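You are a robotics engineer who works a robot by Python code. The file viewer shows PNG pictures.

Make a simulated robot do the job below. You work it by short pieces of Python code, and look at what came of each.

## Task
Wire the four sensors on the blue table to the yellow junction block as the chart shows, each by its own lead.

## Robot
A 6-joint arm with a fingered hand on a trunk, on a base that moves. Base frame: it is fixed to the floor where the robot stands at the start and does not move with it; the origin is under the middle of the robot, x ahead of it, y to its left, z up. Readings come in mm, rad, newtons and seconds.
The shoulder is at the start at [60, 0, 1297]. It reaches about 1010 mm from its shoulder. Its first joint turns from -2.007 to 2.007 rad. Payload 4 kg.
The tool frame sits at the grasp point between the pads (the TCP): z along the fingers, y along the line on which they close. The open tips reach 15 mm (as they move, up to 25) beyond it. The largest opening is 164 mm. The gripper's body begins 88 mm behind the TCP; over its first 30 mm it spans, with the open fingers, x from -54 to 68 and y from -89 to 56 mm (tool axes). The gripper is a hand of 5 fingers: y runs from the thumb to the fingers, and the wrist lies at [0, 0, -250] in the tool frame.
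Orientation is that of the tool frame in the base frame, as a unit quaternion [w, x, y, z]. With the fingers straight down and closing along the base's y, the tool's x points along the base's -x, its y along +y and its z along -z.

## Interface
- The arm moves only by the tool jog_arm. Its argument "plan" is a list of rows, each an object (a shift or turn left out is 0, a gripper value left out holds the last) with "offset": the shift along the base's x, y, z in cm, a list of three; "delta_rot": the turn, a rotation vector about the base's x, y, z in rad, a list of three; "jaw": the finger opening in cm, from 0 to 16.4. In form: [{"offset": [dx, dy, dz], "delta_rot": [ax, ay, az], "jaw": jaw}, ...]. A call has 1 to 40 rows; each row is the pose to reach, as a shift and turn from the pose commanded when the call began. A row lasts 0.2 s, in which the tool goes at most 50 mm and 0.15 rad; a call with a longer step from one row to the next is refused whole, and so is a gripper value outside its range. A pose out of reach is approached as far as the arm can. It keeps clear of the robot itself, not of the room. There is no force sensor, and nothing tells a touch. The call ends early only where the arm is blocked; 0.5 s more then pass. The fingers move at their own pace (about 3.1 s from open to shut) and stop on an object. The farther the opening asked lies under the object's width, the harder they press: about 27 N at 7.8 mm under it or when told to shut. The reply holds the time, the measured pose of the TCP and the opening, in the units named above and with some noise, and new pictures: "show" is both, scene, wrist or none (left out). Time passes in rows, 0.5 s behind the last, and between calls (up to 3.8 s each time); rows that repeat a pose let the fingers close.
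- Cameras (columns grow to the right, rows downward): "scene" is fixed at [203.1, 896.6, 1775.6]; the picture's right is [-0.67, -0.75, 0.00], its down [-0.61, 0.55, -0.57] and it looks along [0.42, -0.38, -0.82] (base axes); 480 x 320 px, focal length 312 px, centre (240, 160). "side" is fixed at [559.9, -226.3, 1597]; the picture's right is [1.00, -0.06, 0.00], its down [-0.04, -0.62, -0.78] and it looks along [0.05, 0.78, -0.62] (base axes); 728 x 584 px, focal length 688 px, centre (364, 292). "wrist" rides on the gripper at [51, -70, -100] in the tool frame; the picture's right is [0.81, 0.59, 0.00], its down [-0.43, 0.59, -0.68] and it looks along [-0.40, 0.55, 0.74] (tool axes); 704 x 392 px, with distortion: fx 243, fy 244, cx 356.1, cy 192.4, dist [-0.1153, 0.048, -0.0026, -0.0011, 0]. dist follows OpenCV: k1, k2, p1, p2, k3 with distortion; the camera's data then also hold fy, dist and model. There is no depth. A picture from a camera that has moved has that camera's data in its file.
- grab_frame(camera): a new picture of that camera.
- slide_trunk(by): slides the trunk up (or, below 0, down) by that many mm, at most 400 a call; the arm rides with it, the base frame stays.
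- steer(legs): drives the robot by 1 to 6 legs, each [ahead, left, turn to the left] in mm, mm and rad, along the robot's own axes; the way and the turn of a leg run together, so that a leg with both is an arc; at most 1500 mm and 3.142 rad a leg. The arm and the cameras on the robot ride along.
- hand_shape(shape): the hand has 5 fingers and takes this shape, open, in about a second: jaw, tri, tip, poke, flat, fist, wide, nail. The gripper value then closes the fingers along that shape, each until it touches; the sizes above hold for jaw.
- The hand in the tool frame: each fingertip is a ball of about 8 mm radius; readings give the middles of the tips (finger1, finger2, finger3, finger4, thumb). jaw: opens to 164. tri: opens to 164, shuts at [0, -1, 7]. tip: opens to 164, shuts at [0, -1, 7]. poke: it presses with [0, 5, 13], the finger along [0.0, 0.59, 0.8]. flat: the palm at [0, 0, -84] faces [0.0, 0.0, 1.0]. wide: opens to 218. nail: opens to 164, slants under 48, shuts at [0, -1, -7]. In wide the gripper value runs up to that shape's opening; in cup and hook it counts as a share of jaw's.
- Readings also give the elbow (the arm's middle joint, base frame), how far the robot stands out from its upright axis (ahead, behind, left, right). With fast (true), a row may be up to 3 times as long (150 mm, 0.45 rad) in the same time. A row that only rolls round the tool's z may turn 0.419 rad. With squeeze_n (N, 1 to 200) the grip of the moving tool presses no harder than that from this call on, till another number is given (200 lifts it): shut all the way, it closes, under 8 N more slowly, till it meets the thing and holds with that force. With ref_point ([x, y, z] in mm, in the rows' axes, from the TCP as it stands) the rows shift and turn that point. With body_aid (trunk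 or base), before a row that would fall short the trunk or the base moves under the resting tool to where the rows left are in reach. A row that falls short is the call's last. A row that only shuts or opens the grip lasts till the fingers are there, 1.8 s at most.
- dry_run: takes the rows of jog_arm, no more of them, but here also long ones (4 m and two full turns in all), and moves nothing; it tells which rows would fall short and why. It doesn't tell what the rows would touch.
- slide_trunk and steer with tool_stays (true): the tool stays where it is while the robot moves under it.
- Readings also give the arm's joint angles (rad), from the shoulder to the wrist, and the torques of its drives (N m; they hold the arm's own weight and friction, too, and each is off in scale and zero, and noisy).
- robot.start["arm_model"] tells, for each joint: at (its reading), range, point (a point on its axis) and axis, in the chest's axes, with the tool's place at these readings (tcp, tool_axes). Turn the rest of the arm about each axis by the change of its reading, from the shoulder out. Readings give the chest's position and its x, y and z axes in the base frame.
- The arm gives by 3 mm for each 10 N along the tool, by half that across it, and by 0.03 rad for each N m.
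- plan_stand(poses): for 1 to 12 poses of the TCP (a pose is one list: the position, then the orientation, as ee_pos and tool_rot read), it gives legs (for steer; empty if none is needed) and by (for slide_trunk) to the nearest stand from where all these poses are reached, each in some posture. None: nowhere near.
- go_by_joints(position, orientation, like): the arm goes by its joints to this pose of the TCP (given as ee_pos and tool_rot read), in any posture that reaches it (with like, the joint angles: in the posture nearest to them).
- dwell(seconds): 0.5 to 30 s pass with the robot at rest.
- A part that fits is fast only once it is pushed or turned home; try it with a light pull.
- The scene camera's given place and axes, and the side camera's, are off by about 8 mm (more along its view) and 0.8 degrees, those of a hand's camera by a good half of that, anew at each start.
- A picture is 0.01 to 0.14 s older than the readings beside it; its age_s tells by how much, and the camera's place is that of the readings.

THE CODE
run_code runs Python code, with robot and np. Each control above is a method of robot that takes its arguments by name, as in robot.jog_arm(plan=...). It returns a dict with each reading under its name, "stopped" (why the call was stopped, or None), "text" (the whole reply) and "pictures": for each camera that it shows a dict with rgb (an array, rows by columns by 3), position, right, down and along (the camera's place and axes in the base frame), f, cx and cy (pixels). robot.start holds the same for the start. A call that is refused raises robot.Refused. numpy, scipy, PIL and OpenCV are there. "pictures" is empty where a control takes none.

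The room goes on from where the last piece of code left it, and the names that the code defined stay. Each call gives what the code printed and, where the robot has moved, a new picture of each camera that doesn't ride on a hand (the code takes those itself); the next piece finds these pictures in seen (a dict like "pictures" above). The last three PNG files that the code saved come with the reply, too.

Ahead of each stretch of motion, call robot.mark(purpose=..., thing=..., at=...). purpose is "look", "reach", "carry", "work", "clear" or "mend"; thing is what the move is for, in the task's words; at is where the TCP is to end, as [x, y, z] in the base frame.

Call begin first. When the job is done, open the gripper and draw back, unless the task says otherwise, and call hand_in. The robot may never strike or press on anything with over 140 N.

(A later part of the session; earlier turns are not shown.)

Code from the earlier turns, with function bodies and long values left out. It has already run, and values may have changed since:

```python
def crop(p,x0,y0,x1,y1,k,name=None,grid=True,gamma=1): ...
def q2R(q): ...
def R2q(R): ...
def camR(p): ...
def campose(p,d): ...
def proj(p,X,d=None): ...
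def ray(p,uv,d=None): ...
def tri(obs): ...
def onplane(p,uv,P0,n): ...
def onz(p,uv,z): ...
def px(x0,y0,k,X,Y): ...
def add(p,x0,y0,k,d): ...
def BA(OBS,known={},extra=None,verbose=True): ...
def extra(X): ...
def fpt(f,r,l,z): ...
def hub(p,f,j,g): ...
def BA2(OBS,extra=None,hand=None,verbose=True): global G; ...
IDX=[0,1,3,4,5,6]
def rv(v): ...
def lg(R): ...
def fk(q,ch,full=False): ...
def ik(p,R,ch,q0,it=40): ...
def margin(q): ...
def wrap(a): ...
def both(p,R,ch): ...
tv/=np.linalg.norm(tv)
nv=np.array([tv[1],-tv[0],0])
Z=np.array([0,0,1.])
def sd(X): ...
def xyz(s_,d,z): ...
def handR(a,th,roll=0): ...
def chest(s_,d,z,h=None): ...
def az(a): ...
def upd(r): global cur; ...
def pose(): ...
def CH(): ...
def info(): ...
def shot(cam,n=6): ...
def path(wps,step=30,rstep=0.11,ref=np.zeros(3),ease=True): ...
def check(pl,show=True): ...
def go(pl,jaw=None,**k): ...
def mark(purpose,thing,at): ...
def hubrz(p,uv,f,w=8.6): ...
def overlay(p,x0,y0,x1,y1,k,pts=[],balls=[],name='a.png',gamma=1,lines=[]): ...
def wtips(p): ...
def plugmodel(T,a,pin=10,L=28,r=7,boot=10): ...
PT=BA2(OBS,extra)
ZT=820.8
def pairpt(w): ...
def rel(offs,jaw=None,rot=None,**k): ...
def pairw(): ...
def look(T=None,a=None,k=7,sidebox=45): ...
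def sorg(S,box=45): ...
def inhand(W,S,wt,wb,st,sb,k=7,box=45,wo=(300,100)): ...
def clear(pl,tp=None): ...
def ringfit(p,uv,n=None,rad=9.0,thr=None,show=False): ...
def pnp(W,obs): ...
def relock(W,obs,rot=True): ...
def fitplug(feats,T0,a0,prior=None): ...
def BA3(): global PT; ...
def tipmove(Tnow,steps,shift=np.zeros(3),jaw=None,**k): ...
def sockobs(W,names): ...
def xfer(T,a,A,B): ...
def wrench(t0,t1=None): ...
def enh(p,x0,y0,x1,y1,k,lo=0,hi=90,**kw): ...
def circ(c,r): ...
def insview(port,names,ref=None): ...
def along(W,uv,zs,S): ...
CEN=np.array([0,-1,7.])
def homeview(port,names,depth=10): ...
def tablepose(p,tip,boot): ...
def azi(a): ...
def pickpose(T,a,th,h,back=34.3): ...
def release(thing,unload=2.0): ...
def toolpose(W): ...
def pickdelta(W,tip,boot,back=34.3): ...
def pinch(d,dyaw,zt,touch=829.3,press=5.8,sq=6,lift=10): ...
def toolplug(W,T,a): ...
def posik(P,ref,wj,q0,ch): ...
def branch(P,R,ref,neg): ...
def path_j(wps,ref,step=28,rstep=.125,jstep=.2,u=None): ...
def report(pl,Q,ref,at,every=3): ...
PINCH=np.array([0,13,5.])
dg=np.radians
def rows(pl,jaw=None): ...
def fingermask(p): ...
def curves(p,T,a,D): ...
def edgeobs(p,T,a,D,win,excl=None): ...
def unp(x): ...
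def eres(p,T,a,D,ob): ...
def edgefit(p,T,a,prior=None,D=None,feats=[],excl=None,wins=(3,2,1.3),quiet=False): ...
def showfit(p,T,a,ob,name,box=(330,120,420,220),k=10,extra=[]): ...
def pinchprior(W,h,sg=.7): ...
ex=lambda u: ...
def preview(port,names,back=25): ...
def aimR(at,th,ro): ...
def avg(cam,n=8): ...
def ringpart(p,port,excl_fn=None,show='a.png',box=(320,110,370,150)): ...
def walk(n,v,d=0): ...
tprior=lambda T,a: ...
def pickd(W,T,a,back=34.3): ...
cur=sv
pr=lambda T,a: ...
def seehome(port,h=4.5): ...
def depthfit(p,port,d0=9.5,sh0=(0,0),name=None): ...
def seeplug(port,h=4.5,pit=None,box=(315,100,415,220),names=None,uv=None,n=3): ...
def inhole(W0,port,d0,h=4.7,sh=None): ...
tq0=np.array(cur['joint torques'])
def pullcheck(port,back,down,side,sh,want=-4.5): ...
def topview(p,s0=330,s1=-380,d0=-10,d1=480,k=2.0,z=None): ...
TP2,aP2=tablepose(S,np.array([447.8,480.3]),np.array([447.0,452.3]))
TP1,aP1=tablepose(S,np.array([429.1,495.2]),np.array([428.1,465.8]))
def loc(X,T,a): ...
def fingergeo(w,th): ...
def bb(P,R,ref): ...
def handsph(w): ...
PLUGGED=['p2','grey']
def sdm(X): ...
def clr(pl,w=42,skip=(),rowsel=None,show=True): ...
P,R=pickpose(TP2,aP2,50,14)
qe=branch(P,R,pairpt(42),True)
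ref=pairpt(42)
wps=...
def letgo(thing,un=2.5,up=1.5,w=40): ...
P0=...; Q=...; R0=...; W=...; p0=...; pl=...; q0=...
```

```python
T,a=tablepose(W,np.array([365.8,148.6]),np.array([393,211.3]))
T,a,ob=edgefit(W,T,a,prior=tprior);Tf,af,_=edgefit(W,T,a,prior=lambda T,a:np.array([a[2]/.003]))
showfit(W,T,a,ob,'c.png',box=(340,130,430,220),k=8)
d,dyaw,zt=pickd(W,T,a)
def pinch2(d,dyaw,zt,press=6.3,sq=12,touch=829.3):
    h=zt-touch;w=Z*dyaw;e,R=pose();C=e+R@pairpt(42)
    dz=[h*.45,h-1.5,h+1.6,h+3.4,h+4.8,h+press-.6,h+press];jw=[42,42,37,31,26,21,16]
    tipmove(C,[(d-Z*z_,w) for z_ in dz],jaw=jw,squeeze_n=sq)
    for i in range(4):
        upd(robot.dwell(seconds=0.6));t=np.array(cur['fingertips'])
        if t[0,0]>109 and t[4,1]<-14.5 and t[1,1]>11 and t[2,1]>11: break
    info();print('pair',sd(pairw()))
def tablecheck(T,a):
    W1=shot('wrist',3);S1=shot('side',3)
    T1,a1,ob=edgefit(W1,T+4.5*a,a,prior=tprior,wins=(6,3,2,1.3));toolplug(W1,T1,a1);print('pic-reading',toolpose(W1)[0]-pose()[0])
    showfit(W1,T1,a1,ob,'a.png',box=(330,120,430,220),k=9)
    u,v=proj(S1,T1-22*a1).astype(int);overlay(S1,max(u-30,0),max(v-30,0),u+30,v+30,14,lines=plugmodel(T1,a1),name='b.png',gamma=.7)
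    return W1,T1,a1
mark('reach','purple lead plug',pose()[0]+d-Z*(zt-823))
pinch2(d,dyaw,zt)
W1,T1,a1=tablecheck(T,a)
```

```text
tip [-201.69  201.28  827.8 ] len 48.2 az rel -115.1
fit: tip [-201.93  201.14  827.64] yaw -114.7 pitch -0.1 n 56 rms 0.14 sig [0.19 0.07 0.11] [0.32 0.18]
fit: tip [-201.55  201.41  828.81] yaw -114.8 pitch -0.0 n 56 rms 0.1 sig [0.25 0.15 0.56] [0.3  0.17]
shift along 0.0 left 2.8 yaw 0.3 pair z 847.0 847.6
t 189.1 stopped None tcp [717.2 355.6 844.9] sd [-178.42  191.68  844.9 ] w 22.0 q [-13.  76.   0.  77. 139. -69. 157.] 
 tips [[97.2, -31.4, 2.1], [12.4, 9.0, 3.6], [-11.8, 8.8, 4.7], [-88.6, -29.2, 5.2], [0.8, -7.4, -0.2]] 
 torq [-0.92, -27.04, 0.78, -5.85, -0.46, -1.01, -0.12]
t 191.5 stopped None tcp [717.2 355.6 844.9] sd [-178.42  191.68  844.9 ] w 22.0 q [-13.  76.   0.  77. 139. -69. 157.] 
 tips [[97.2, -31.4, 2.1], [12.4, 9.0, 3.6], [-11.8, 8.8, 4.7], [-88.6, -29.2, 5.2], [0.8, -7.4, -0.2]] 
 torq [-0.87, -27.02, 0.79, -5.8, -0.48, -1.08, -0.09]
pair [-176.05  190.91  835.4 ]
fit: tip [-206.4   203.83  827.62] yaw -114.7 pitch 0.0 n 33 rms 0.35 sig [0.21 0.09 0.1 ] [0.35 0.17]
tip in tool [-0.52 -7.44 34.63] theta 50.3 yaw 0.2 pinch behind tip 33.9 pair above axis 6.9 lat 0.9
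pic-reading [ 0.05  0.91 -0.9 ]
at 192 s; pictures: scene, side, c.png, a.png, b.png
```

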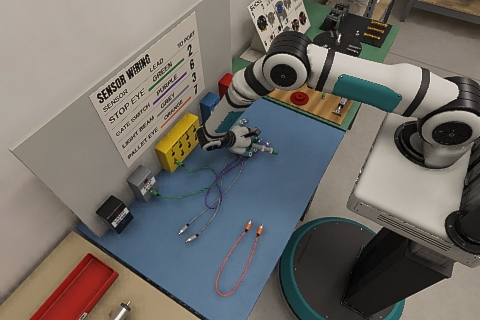

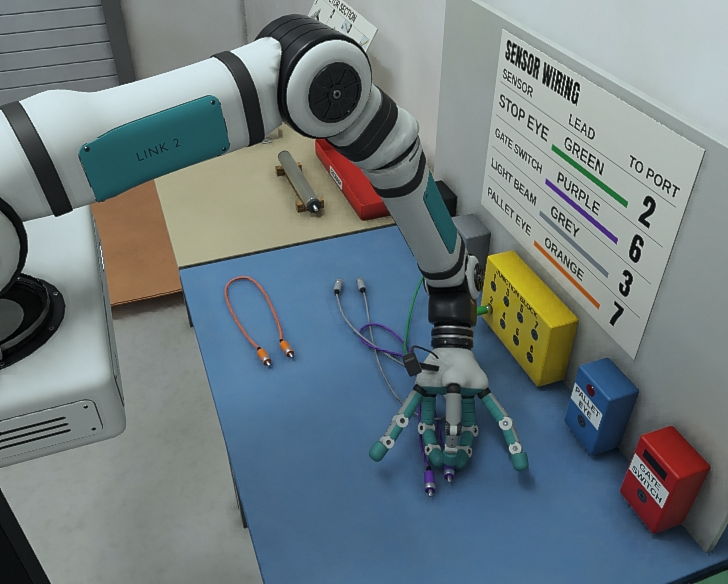

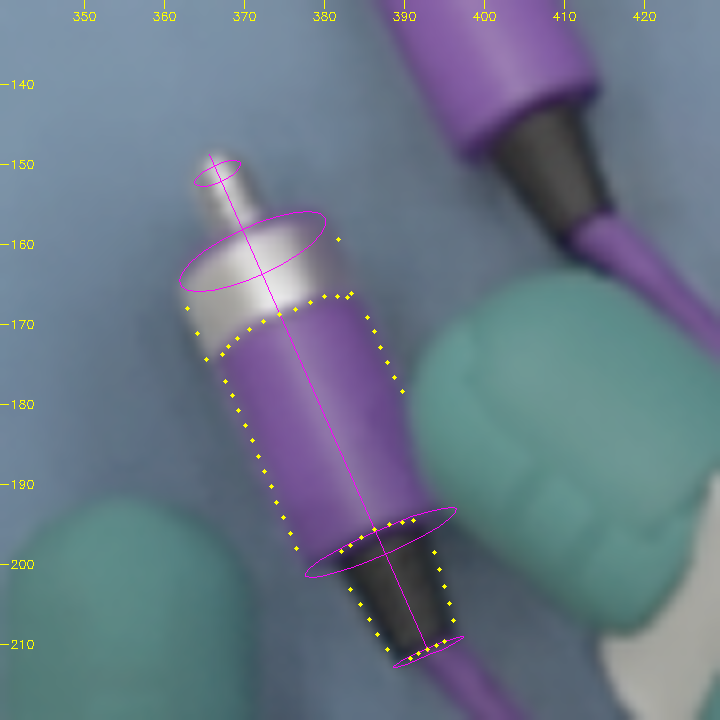

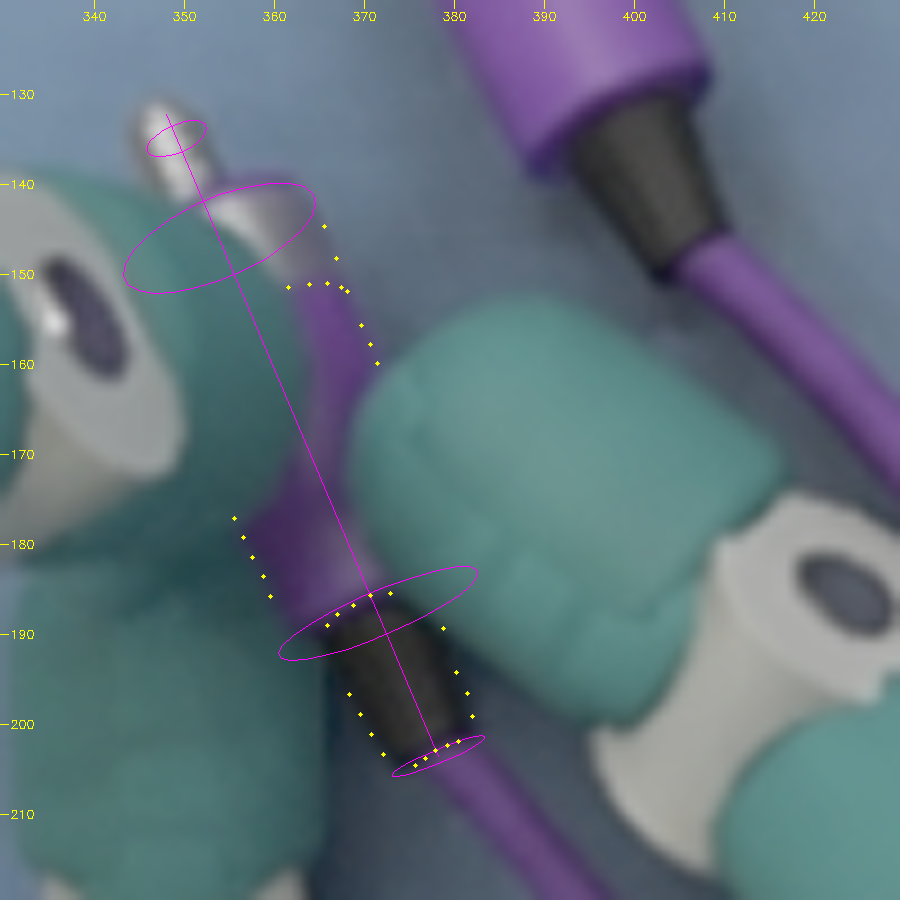

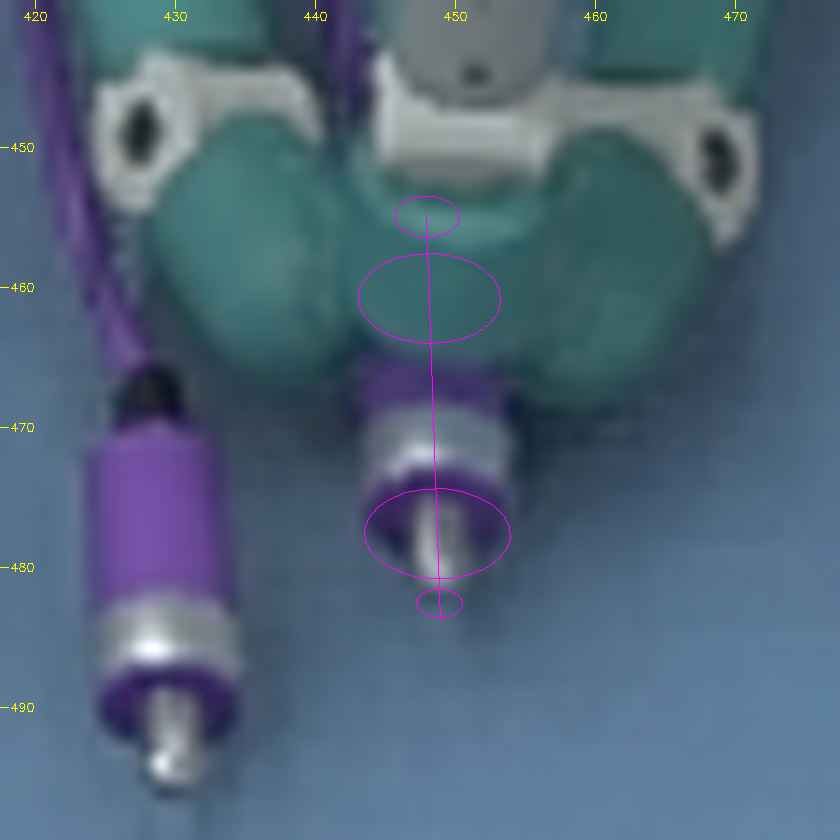

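```python
rel([1.5*Z,2.5*Z],jaw=[24,24]);upd(robot.dwell(seconds=0.5));info()
rel([-1.2*Z],jaw=[20]);upd(robot.dwell(seconds=0.5));info()
```

```text
t 192.4 stopped None tcp [719.3 356.7 846.6] sd [-177.98  189.35  846.6 ] w 23.1 q [-13.  75.   0.  77. 139. -69. 157.] 
 tips [[112.0, -36.7, -9.9], [12.8, 15.0, 7.5], [-12.6, 16.5, 7.5], [-112.1, -36.1, -9.5], [0.1, -19.1, 7.4]] 
 torq [-0.99, -25.77, 0.81, -6.0, -0.3, -0.55, -0.12]
t 192.9 stopped None tcp [719.3 356.7 847.1] sd [-177.98  189.35  847.1 ] w 24.1 q [-13.  75.   0.  77. 139. -69. 157.] 
 tips [[112.8, -36.9, -11.3], [12.8, 16.0, 6.5], [-13.3, 17.4, 6.9], [-112.6, -35.6, -10.4], [0.0, -19.2, 5.1]] 
 torq [-1.28, -25.86, 0.78, -6.08, -0.25, -0.22, -0.08]
t 193.7 stopped None tcp [718.5 356.9 844.8] sd [-177.55  190.06  844.8 ] w 21.3 q [-13.  76.   0.  77. 139. -69. 157.] 
 tips [[106.4, -34.7, -6.3], [11.9, 9.7, 5.2], [-12.2, 10.4, 4.4], [-107.6, -35.0, -5.5], [-0.2, -8.5, 0.8]] 
 torq [-0.61, -27.3, 0.84, -5.47, -0.52, -0.97, -0.03]
t 194.3 stopped None tcp [718.7 356.4 846.9] sd [-178.09  190.01  846.9 ] w 20.0 q [-13.  76.   0.  77. 139. -69. 157.] 
 tips [[112.0, -37.2, -9.5], [12.4, 13.6, 7.2], [-13.0, 15.1, 6.8], [-112.0, -36.8, -11.4], [0.4, -17.5, 6.1]] 
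 torq [-1.23, -26.14, 0.71, -6.05, -0.17, -0.53, -0.09]
at 194 s; pictures: scene, side
```

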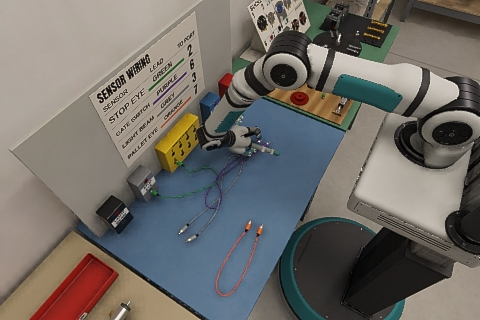

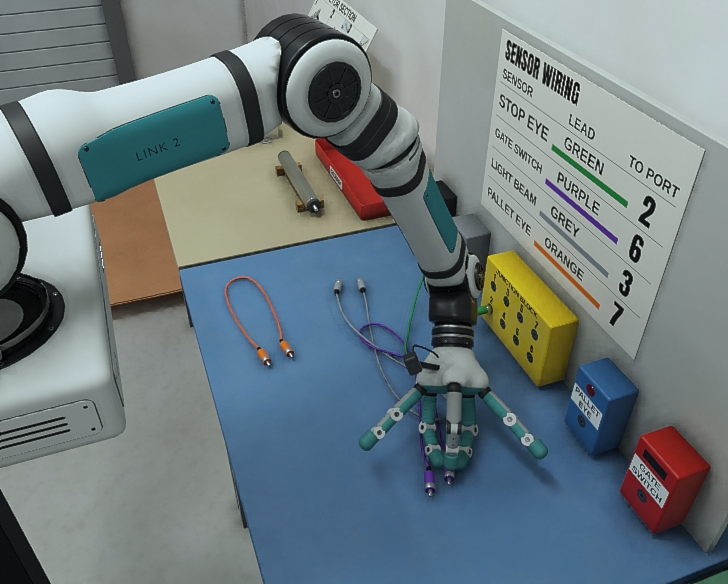

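```python
def settle(cmd,n=5):
    for i in range(n):
        upd(robot.dwell(seconds=0.5));t=np.array(cur['fingertips'])
        if t[0,0]>109 and t[4,1]<-(cmd+16)/2+1.8 and abs(cur['width']-cmd)<1.5: info();return True
    info();return False
rel([-.8*Z],jaw=[16.5]);print(settle(16.5));print('pair',sd(pairw()))
W1,T1,a1=tablecheck(T,a)
```

```text
t 195.0 stopped None tcp [718.1 357.4 844.5] sd [-176.96  190.29  844.5 ] w 19.8 q [-13.  76.   0.  77. 139. -69. 157.] 
 tips [[106.5, -34.9, -5.0], [11.8, 7.7, 4.4], [-11.7, 8.3, 4.0], [-106.5, -34.6, -6.1], [-0.4, -7.9, -0.7]] 
 torq [-0.93, -27.41, 0.93, -5.47, -0.53, -0.97, -0.04]
t 196.2 stopped None tcp [717.4 356.6 845.8] sd [-177.52  191.2   845.8 ] w 16.3 q [-13.  75.   0.  77. 139. -69. 157.] 
 tips [[113.2, -36.0, -10.1], [12.7, 14.5, 7.9], [-11.9, 13.7, 8.4], [-113.1, -37.3, -10.9], [0.3, -16.9, 7.0]] 
 torq [-1.33, -26.09, 0.86, -6.27, -0.16, -0.28, -0.11]
True
pair [-174.91  190.4   829.74]
fit: tip [-207.78  205.74  827.64] yaw -113.9 pitch -0.0 n 51 rms 0.13 sig [0.16 0.07 0.11] [0.3  0.17]
tip in tool [-0.04 -7.23 36.81] theta 50.5 yaw -0.6 pinch behind tip 35.7 pair above axis 1.8 lat 0.0
pic-reading [-0.81 -0.46 -0.33]
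at 196 s; pictures: scene, side, a.png, b.png
```

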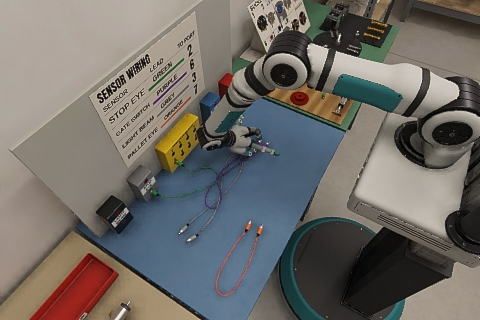

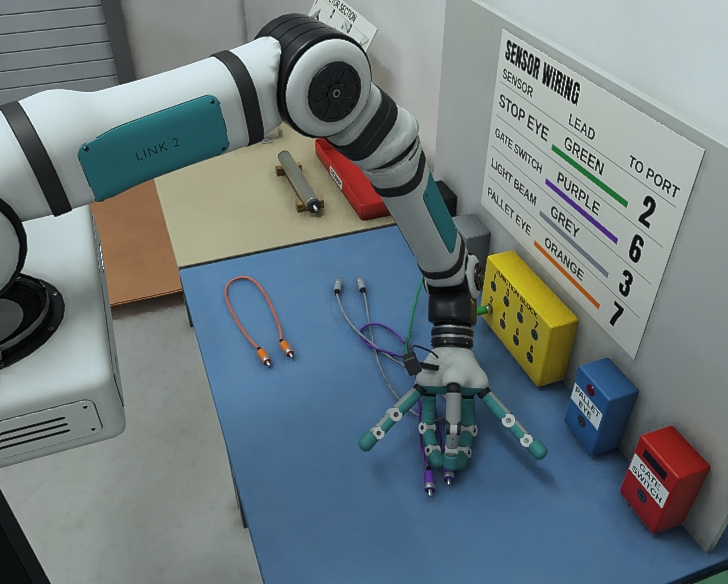

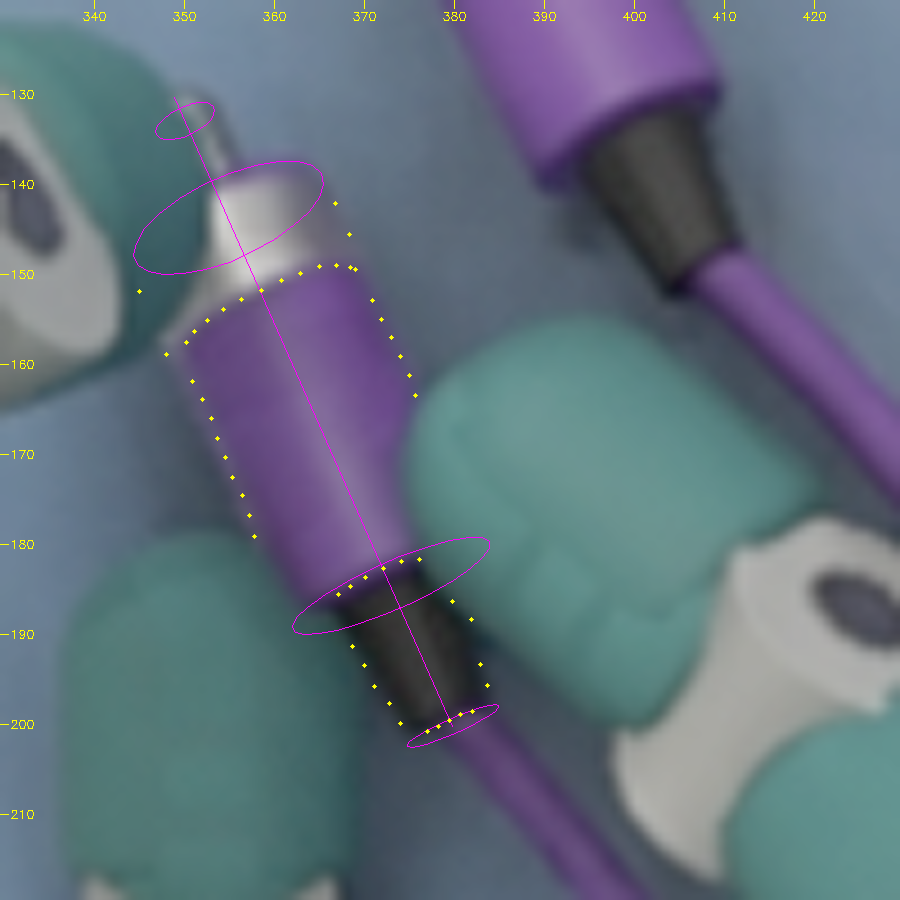

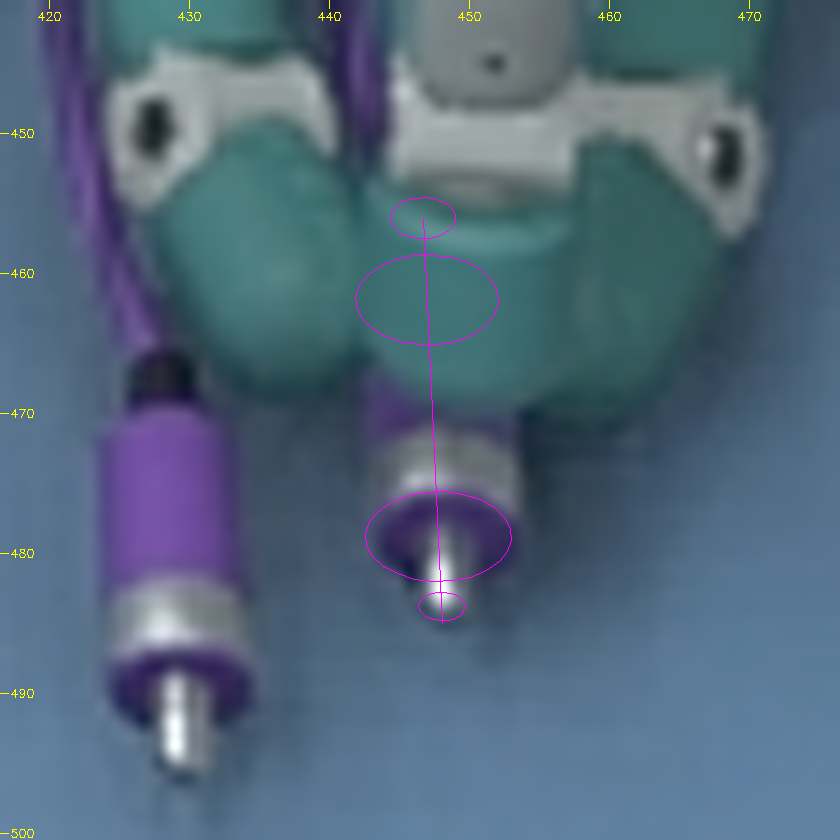

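```python
def aimR2(at,ro):
    """hand pose that lays the in-hand axis along nv, rolled by ro degrees"""
    th=np.arctan2(at[2],-at[1]);R=handR(nv,th,np.radians(ro));v=R@at;ax=np.cross(v,nv);return rv(ax)@R
REF=(T1,a1,W1);Tt,at=toolplug(W1,T1,a1)
Rg=aimR2(at,-12);Pg=PT['p6']-16*nv+1*Z;qe=branch(Pg,Rg,Tt,True);q0=np.array(cur['joint angles']);p0,R0=pose();P0=p0+R0@Tt
print(np.degrees(qe).round())
wps=[(P0+18*Z,q0[4:]+dg([-1,2,0])),(xyz(-165,150,880),dg([113,-56,156])),(xyz(-85,85,880),dg([70,-43,154])),(Pg-22*nv+4*Z-4*tv,qe[4:]+dg([3,0,0])),(Pg,qe[4:])]
pl,Q=path_j(wps,Tt,step=22,rstep=.1);report(pl,Q,Tt,at);clr(pl,16)
print('at 7 deep');clr([(pl[-1][0]+23*nv,pl[-1][1])],16)
for th in (62,65):
  Rt=handR(nv,np.radians(th),np.radians(-12));print('tripod',th,bb(PT['p6']-22*nv,Rt,CEN)[1]);clr([(PT['p6']-22.5*nv-Rt@CEN,Rt),(PT['p6']-17*nv-Rt@CEN,Rt)],[37,10])
```

```text
tip in tool [-0.04 -7.23 36.81] theta 50.5 yaw -0.6 pinch behind tip 35.7 pair above axis 1.8 lat 0.0
[-19.  63.   0. 105.  36. -41. 156.]
0 [-208.  205.  832.] az -113.0 pitch -0.0 wrist [  -2.  114. 1011.] q [-13.  75.  78. 139. -69. 157.]
3 [-198.  191.  866.] az -101.0 pitch -2.0 wrist [  19.  149. 1049.] q [-16.  67.  89. 131. -63. 157.]
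6 [-176.  162.  878.] az -84.0 pitch -0.0 wrist [  47.  185. 1057.] q [-20.  64.  95. 119. -58. 156.]
9 [-152.  138.  880.] az -67.0 pitch -0.0 wrist [  59.  218. 1057.] q [-23.  62. 100. 106. -53. 156.]
12 [-125.  116.  880.] az -51.0 pitch -2.0 wrist [  55.  245. 1062.] q [-23.  59. 106.  91. -48. 155.]
15 [-95.  93. 880.] az -34.0 pitch -3.0 wrist [  46.  260. 1066.] q [-23.  58. 109.  75. -44. 154.]
18 [-61.  68. 878.] az -17.0 pitch -3.0 wrist [  35.  267. 1061.] q [-22.  58. 111.  57. -42. 154.]
21 [-23.  32. 868.] az -1.0 pitch -1.0 wrist [  21.  253. 1045.] q [-20.  61. 108.  38. -41. 156.]
23 [-21.  14. 864.] az -0.0 pitch 0.0 wrist [  18.  240. 1037.] q [-19.  63. 105.  36. -41. 156.]
rows 24 margin 12.0
tips min d [33. 50. 49. 30. 31.] min z [884. 834. 834. 886. 859.]
clear: {'table': (6.4, 0, 'f2'), 'block': (24.5, 23, 'f4')}
at 7 deep
clear: {'block': (2.2, 0, 'th')}
tripod 62 [-18, 71, 101, 26, -55, 162]
clear: {'table': (5.7, 0, 'f3'), 'block': (2.3, 0, 'th'), 'plug_p2': (11.7, 1, 'f4')}
tripod 65 [-17, 73, 100, 25, -59, 164]
clear: {'table': (2.6, 0, 'f3'), 'block': (3.5, 0, 'th'), 'plug_p2': (11.2, 1, 'f4')}
at 196 s; pictures: none, as the robot has not moved
```

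```python
mark('carry','purple lead plug to port 6',pl[-1][0])
go(pl)
W,S,T,a,T0,a0=seeplug('p6',h=3.5,names=['p6','p5','p7','p8','p3','p4'])
```

```text
t 201.5 stopped None tcp [809.3 552.  879.1] sd [-17.4   46.32 879.1 ] w 16.5 q [-19.  63.   0. 105.  36. -41. 155.] 
 tips [[113.2, -36.0, -10.1], [10.3, 14.0, 7.0], [-11.0, 14.4, 6.8], [-113.1, -37.3, -10.9], [0.3, -16.9, 7.0]] 
 torq [-0.68, -25.38, 0.68, -5.0, -0.21, -1.15, -0.05]
 miss [ 0.87 -0.28 -2.62] [-0.24  0.29 -0.37]
p6 [337.27 110.38] 9.11 0.09 | p5 [301.57  66.69] 9.2 0.0 | p7 [384.66  16.1 ] 9.29 0.01 | p8 [397.52  77.06] 9.17 0.07 | p3 [230.76 112.82] 9.08 0.03 | p4 [284.74 143.57] 6.88 0.24 | 
relock [ 1.44 -0.27 -1.26  0.19  2.67  1.15] 0.07709227875044178
pred [-1.22 15.11 -1.74] yaw -0.4 pitch -0.3
fit: tip [-22.33  13.5  861.01] yaw -0.6 pitch -0.2 n 46 rms 0.17 sig [0.13 0.19 0.46] [0.32 0.21]
[-1.41 15.43 -2.35]
tip in tool [ 0.03 -6.53 36.97] theta 50.5 yaw -0.5 pinch behind tip 36.4 pair above axis 3.1 lat -0.7
at 202 s; pictures: scene, side, a.png, b.png, c.png
```

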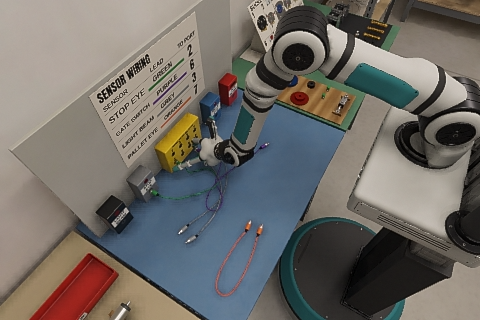

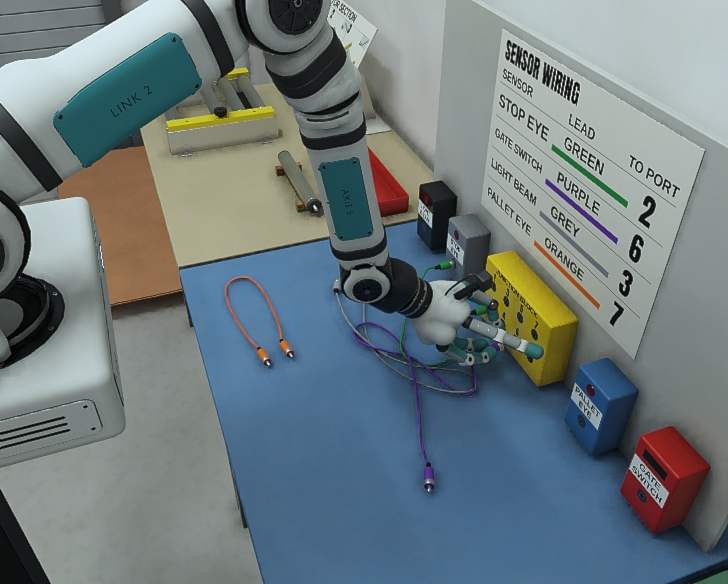

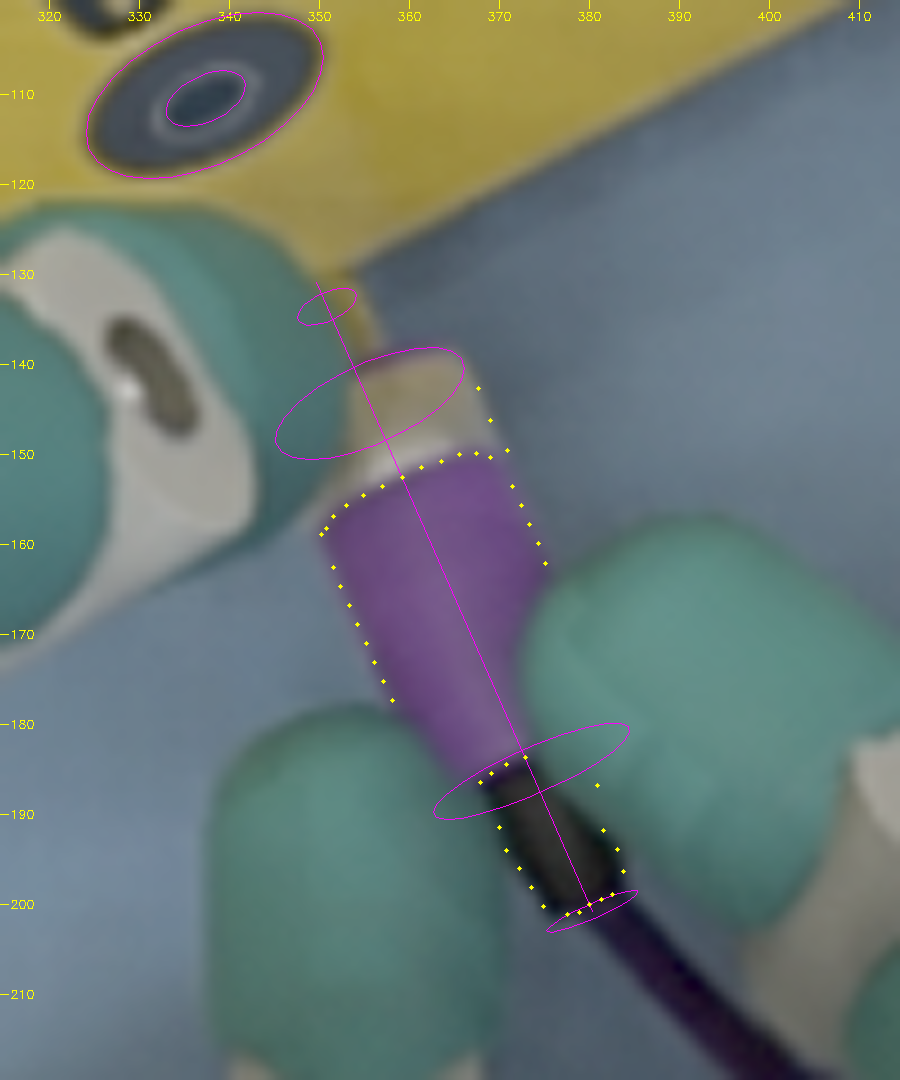

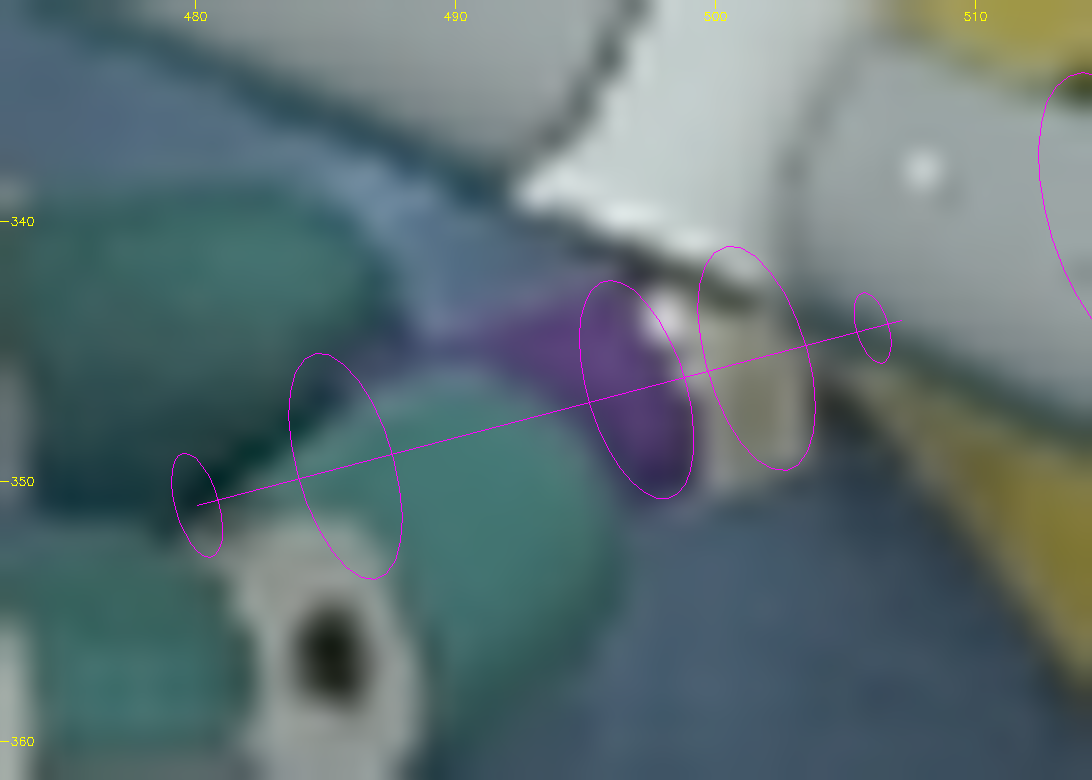

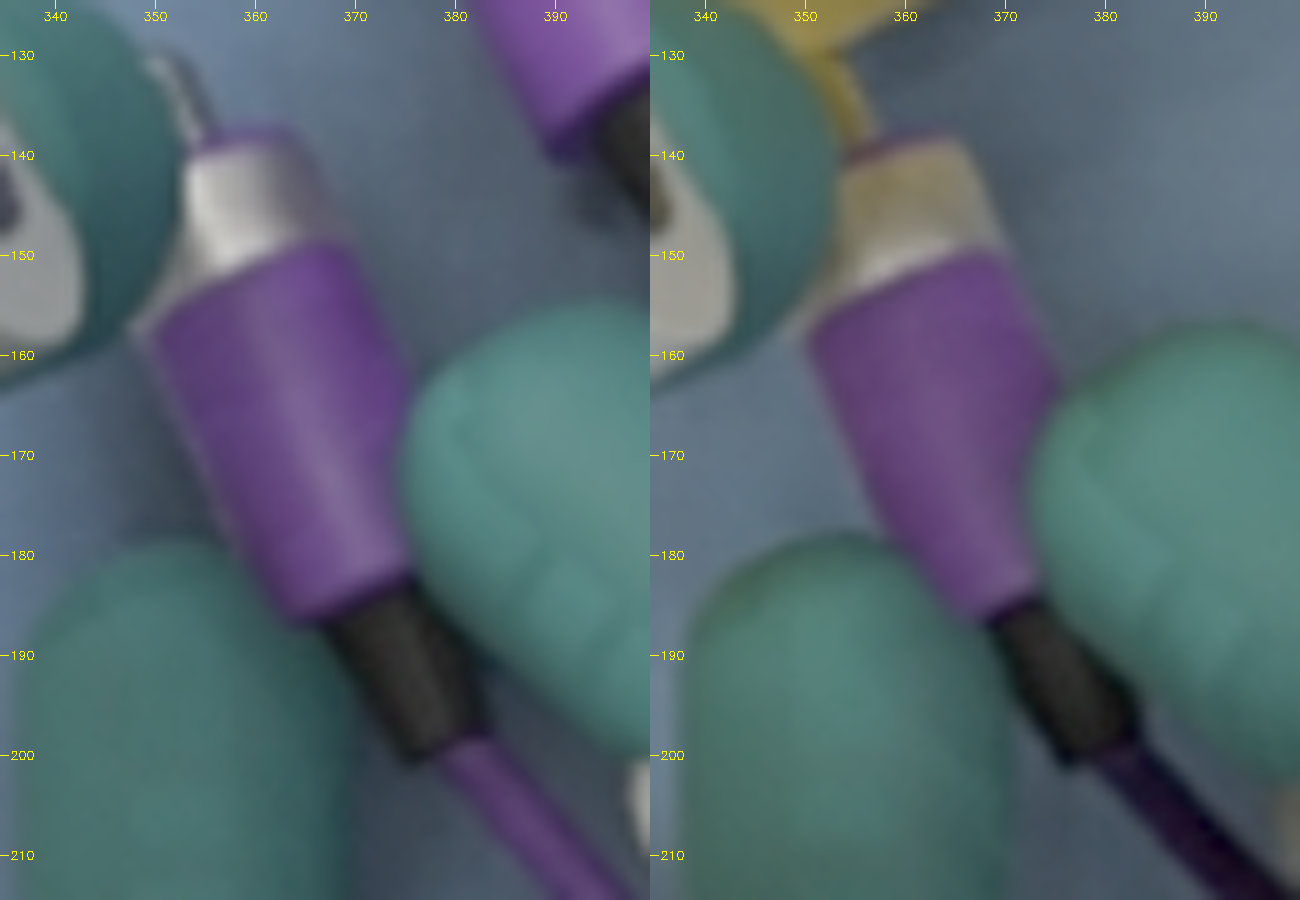

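```python
def enter(port,T,a,W,thing,dz=0,ds=0,deep=7):
    global tq0
    o=sd(T)-sd(PT[port]);c=(ds-o[0])*tv+(dz-o[2])*Z;w=np.cross(a,nv);L=o[1]
    tq0=np.array(cur['joint torques']);mark('work',thing,pose()[0]+(L+6.5)*nv+c)
    st=[(c*.6+L*.25*nv,w*.6),(c+L*.58*nv,w),(c+(L-2)*nv,w),(c+(L+1)*nv,w),(c+(L+4)*nv+.4*Z,w),(c+(L+deep)*nv+.9*Z,w)]
    tipmove(T,st,shift=toolpose(W)[0]-pose()[0]);wrench(tq0);print('pair',sd(pairw())-sd(PT[port]))
def seein(port,names,d0,h=4.5):
    W0=shot('wrist',3);S=shot('side',4);ob=sockobs(W0,names) if names else {}
    W=relock(W0,ob) if len(ob)>=2 else W0
    dp,cc,sh=depthfit(W,port,d0=d0)
    if len(ob)<2: W=relock(W0,{port:proj(W0,PT[port])+sh})
    e,R=toolpose(W);t=W['tips'];print('pair by picture',sd(e+R@((t[1]+t[2])/2))-sd(PT[port]))
    H=PT[port]+dp*nv
    overlay(W,325,115,415,220,9,lines=plugmodel(H,nv)+[circ(PT[port],9)],name='a.png',gamma=.6)
    u,v=proj(S,H-22*nv).astype(int);overlay(S,u-21,v-15,u+21,v+15,26,lines=plugmodel(H,nv)+[circ(H-18.2*nv,6.8)],name='b.png',gamma=.7)
    return W,S,dp
enter('p6',T,a,W,'purple lead plug into port 6',dz=.3)
W,S,dp=seein('p6',['p5','p7','p8','p3'],3)
```

```text
t 203.3 stopped None tcp [826.  557.1 882.1] sd [-17.39  28.86 882.1 ] w 16.1 q [-18.  63.   0. 102.  36. -39. 153.] 
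 tips [[113.2, -36.0, -10.1], [10.3, 14.0, 7.0], [-11.0, 14.4, 6.8], [-113.1, -37.3, -10.9], [0.3, -16.9, 7.0]] 
 torq [0.14, -28.23, 0.75, -8.9, -0.37, -1.98, -0.1]
force by hand: push 7.0 left -0.3 up -1.0
pair [ 0.66 34.6   3.69]
p5 [320.33 100.59] 9.19 0.02 | p7 [408.27  52.1 ] 9.24 0.05 | p8 [414.04 103.57] 9.16 0.06 | p3 [253.15 145.76] 8.07 0.77 | 
relock [ 0.81 -0.26 -0.95 -0.66  0.7   1.76] 0.03815729552931658
p6 depth 3.19 shift [-0.26 -0.1 ] n 14 15 rms 0.14
pair by picture [ 1.07 32.85  3.15]
at 203 s; pictures: scene, side, a.png, b.png
```

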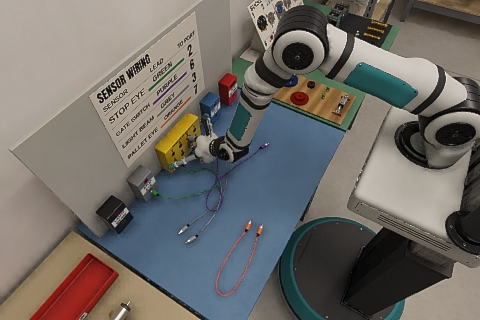

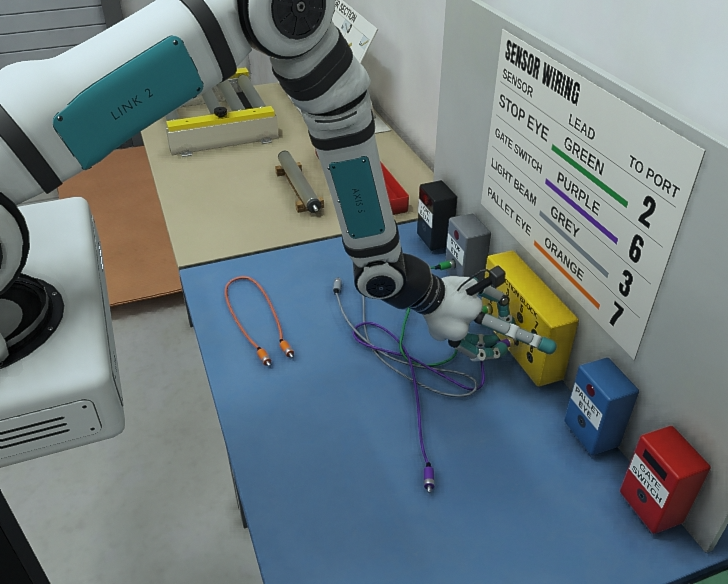

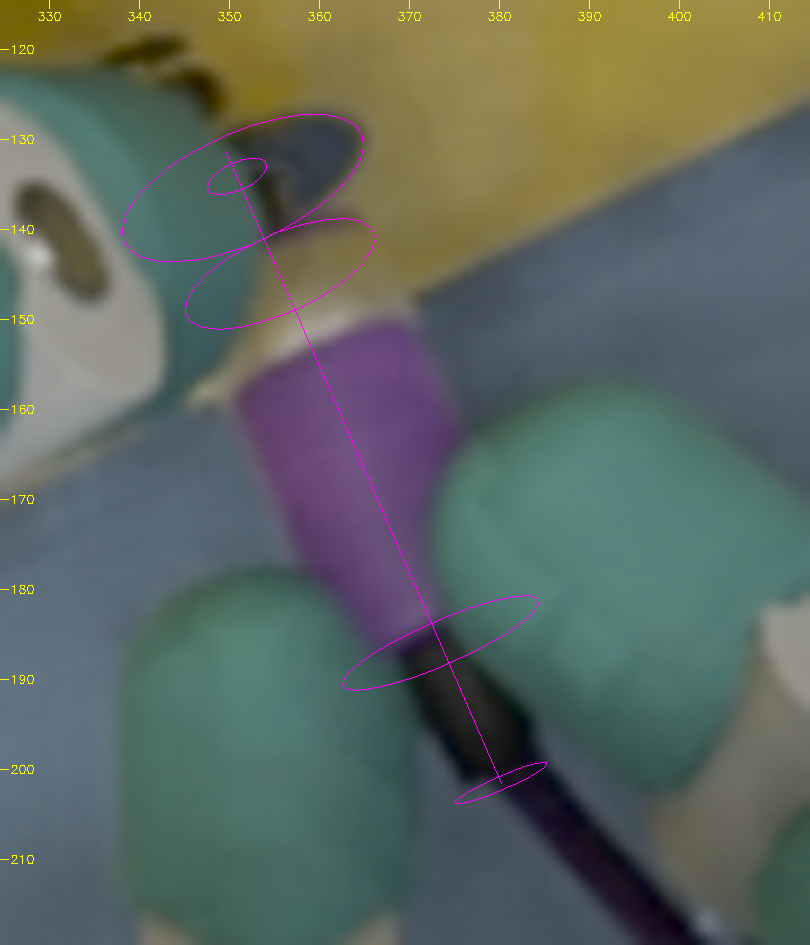

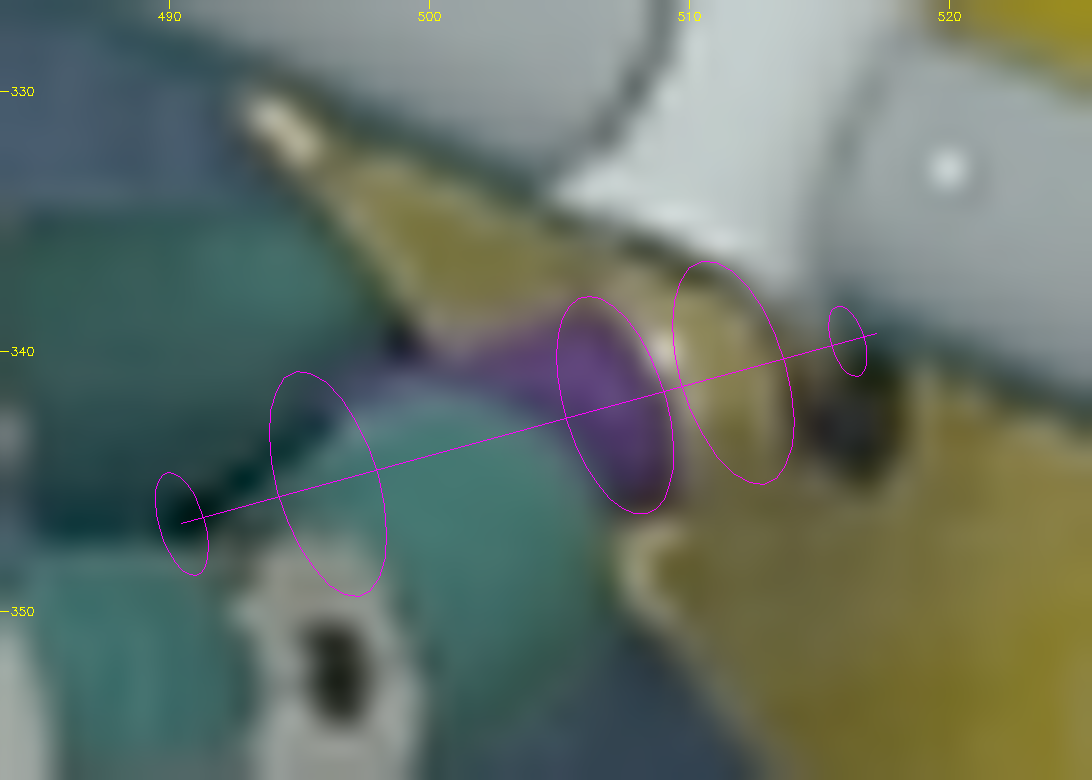

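```python
rel([1.5*nv+.7*Z,3.5*nv+1.2*Z,5.3*nv+1.6*Z,6.6*nv+1.8*Z]);wrench(tq0)
W,S,dp=seein('p6',['p5','p7','p8'],6.5)
```

```text
t 204.6 stopped None tcp [829.9 559.1 883.6] sd [-16.61  24.55 883.6 ] w 17.2 q [-18.  63.   0. 101.  37. -38. 153.] 
 tips [[113.2, -36.0, -10.1], [11.0, 14.7, 6.8], [-11.4, 14.7, 7.4], [-113.1, -37.3, -10.9], [0.3, -16.9, 7.0]] 
 torq [0.54, -31.64, 0.76, -12.49, -0.68, -2.98, -0.11]
force by hand: push 12.6 left 0.0 up 0.0
p5 [323.53 108.27] 9.09 0.01 | p7 [411.76  60.21] 9.17 0.04 | p8 [416.2  108.76] 9.07 0.1 | 
relock [ 0.01  0.73 -1.02  2.02  2.15  1.13] 0.04746033125148586
p6 depth 5.61 shift [ 0.33 -0.01] n 12 15 rms 0.08
pair by picture [ 0.64 29.77  3.8 ]
at 205 s; pictures: scene, side, a.png, b.png
```

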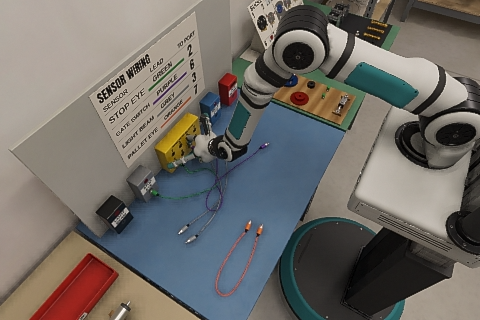

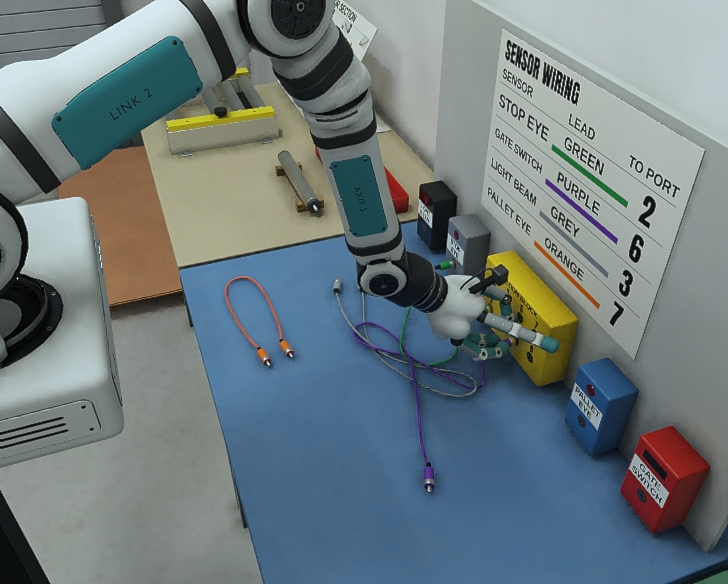

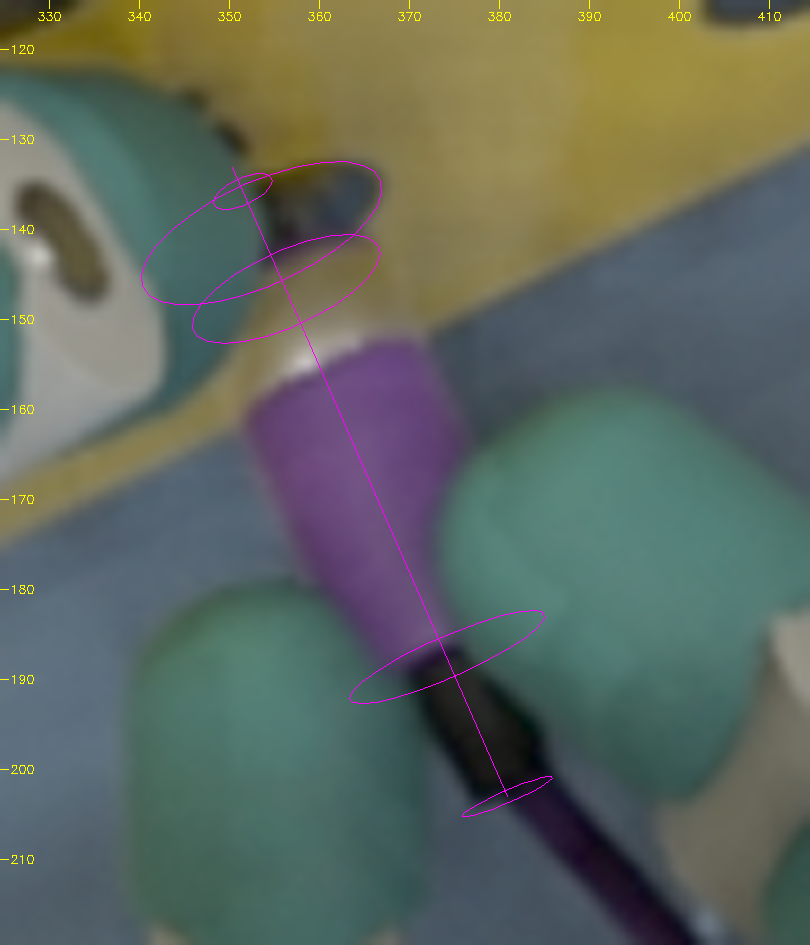

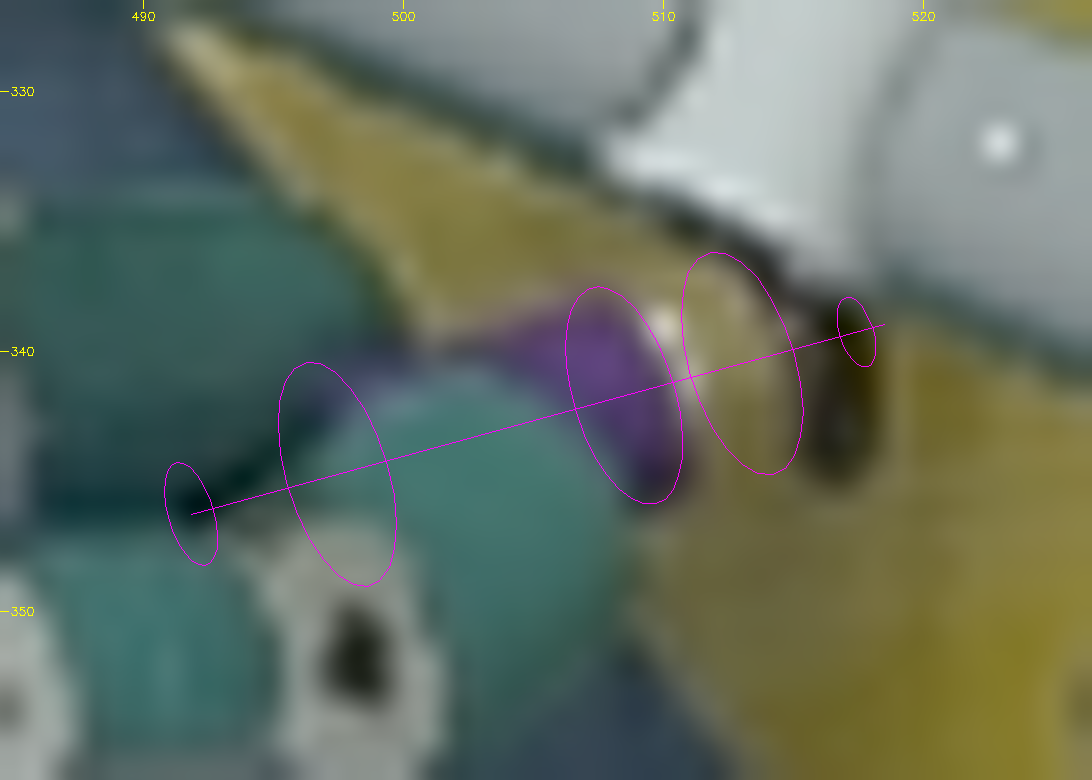

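```python
rel([1.4*nv+.5*Z,2.7*nv+.8*Z,2.8*nv+.8*Z,-1.5*nv-.2*Z,-5*nv-1.2*Z]);F=wrench(tq0)
W,S,dp=seein('p6',['p5','p7','p8'],7)
def regrip(port,dp,names,th=63,ro=-12,sh=None):
    """from the unloaded pinch to the three-finger grip"""
    p0,R0=pose();C0=p0+R0@CEN;off=toolpose(W)[0]-p0
    Rt=handR(nv,np.radians(th),np.radians(ro));Pt=PT[port]-(29.3-dp)*nv-off
    Rm=rv(lg(Rt@R0.T)*.35)@R0
    pl=[(p0-1*nv,R0),(p0-4.5*nv+.5*Z,R0)]
    for f,bk in((.15,8.5),(.45,6),(.8,2.5),(1,0)):
        Rr=rv(lg(Rt@R0.T)*f)@R0;C=C0+(Pt-C0)*f-bk*nv*(1 if f<1 else 0);pl.append((C-Rr@CEN,Rr))
    jw=[23,32,39,39,39,37];check(pl);clr(pl,jw,skip=[port]);return pl,jw
pl,jw=regrip('p6',dp,None)
for p_,R_ in pl: print(sd(p_+R_@CEN)-sd(PT['p6']))
```

```text
t 206.1 stopped None tcp [831.5 559.5 883.6] sd [-16.7  22.9 883.6] w 15.4 q [-18.  63.   0. 101.  36. -38. 153.] 
 tips [[113.2, -36.0, -10.1], [11.1, 13.0, 7.0], [-10.2, 13.5, 6.4], [-113.1, -37.3, -10.9], [0.0, -16.6, 7.2]] 
 torq [-0.97, -27.74, 0.87, -7.12, -0.45, -1.77, -0.04]
force by hand: push 2.5 left 0.8 up 1.7
p5 [326.91 111.46] 9.16 0.06 | p7 [415.54  63.5 ] 9.17 0.05 | p8 [419.13 111.83] 9.09 0.09 | 
relock [ 0.63 -0.64 -0.38 -0.02  1.6   0.64] 0.039137316602506196
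p6 depth 9.35 shift [-0.43 -0.09] n 13 15 rms 0.06
pair by picture [ 1.07 26.75  5.41]
rows 6 margin deg 9.3 err 0.0 max dq 0.1 min|j6| 38.0 end q [-17.  71.   0. 101.  26. -56. 163.] wrist min d,z 216.0 977.0
clear: {'table': (5.5, 5, 'f3'), 'block': (-0.3, 0, 'th'), 'plug_p2': (12.9, 5, 'f4')}
[ 3.39 19.82 16.62]
[ 3.39 23.32 17.12]
[ 2.84 27.7  14.24]
[ 1.74 25.96  9.48]
[ 0.45 23.35  3.94]
[-0.29 21.36  0.77]
at 206 s; pictures: scene, side, a.png, b.png
```

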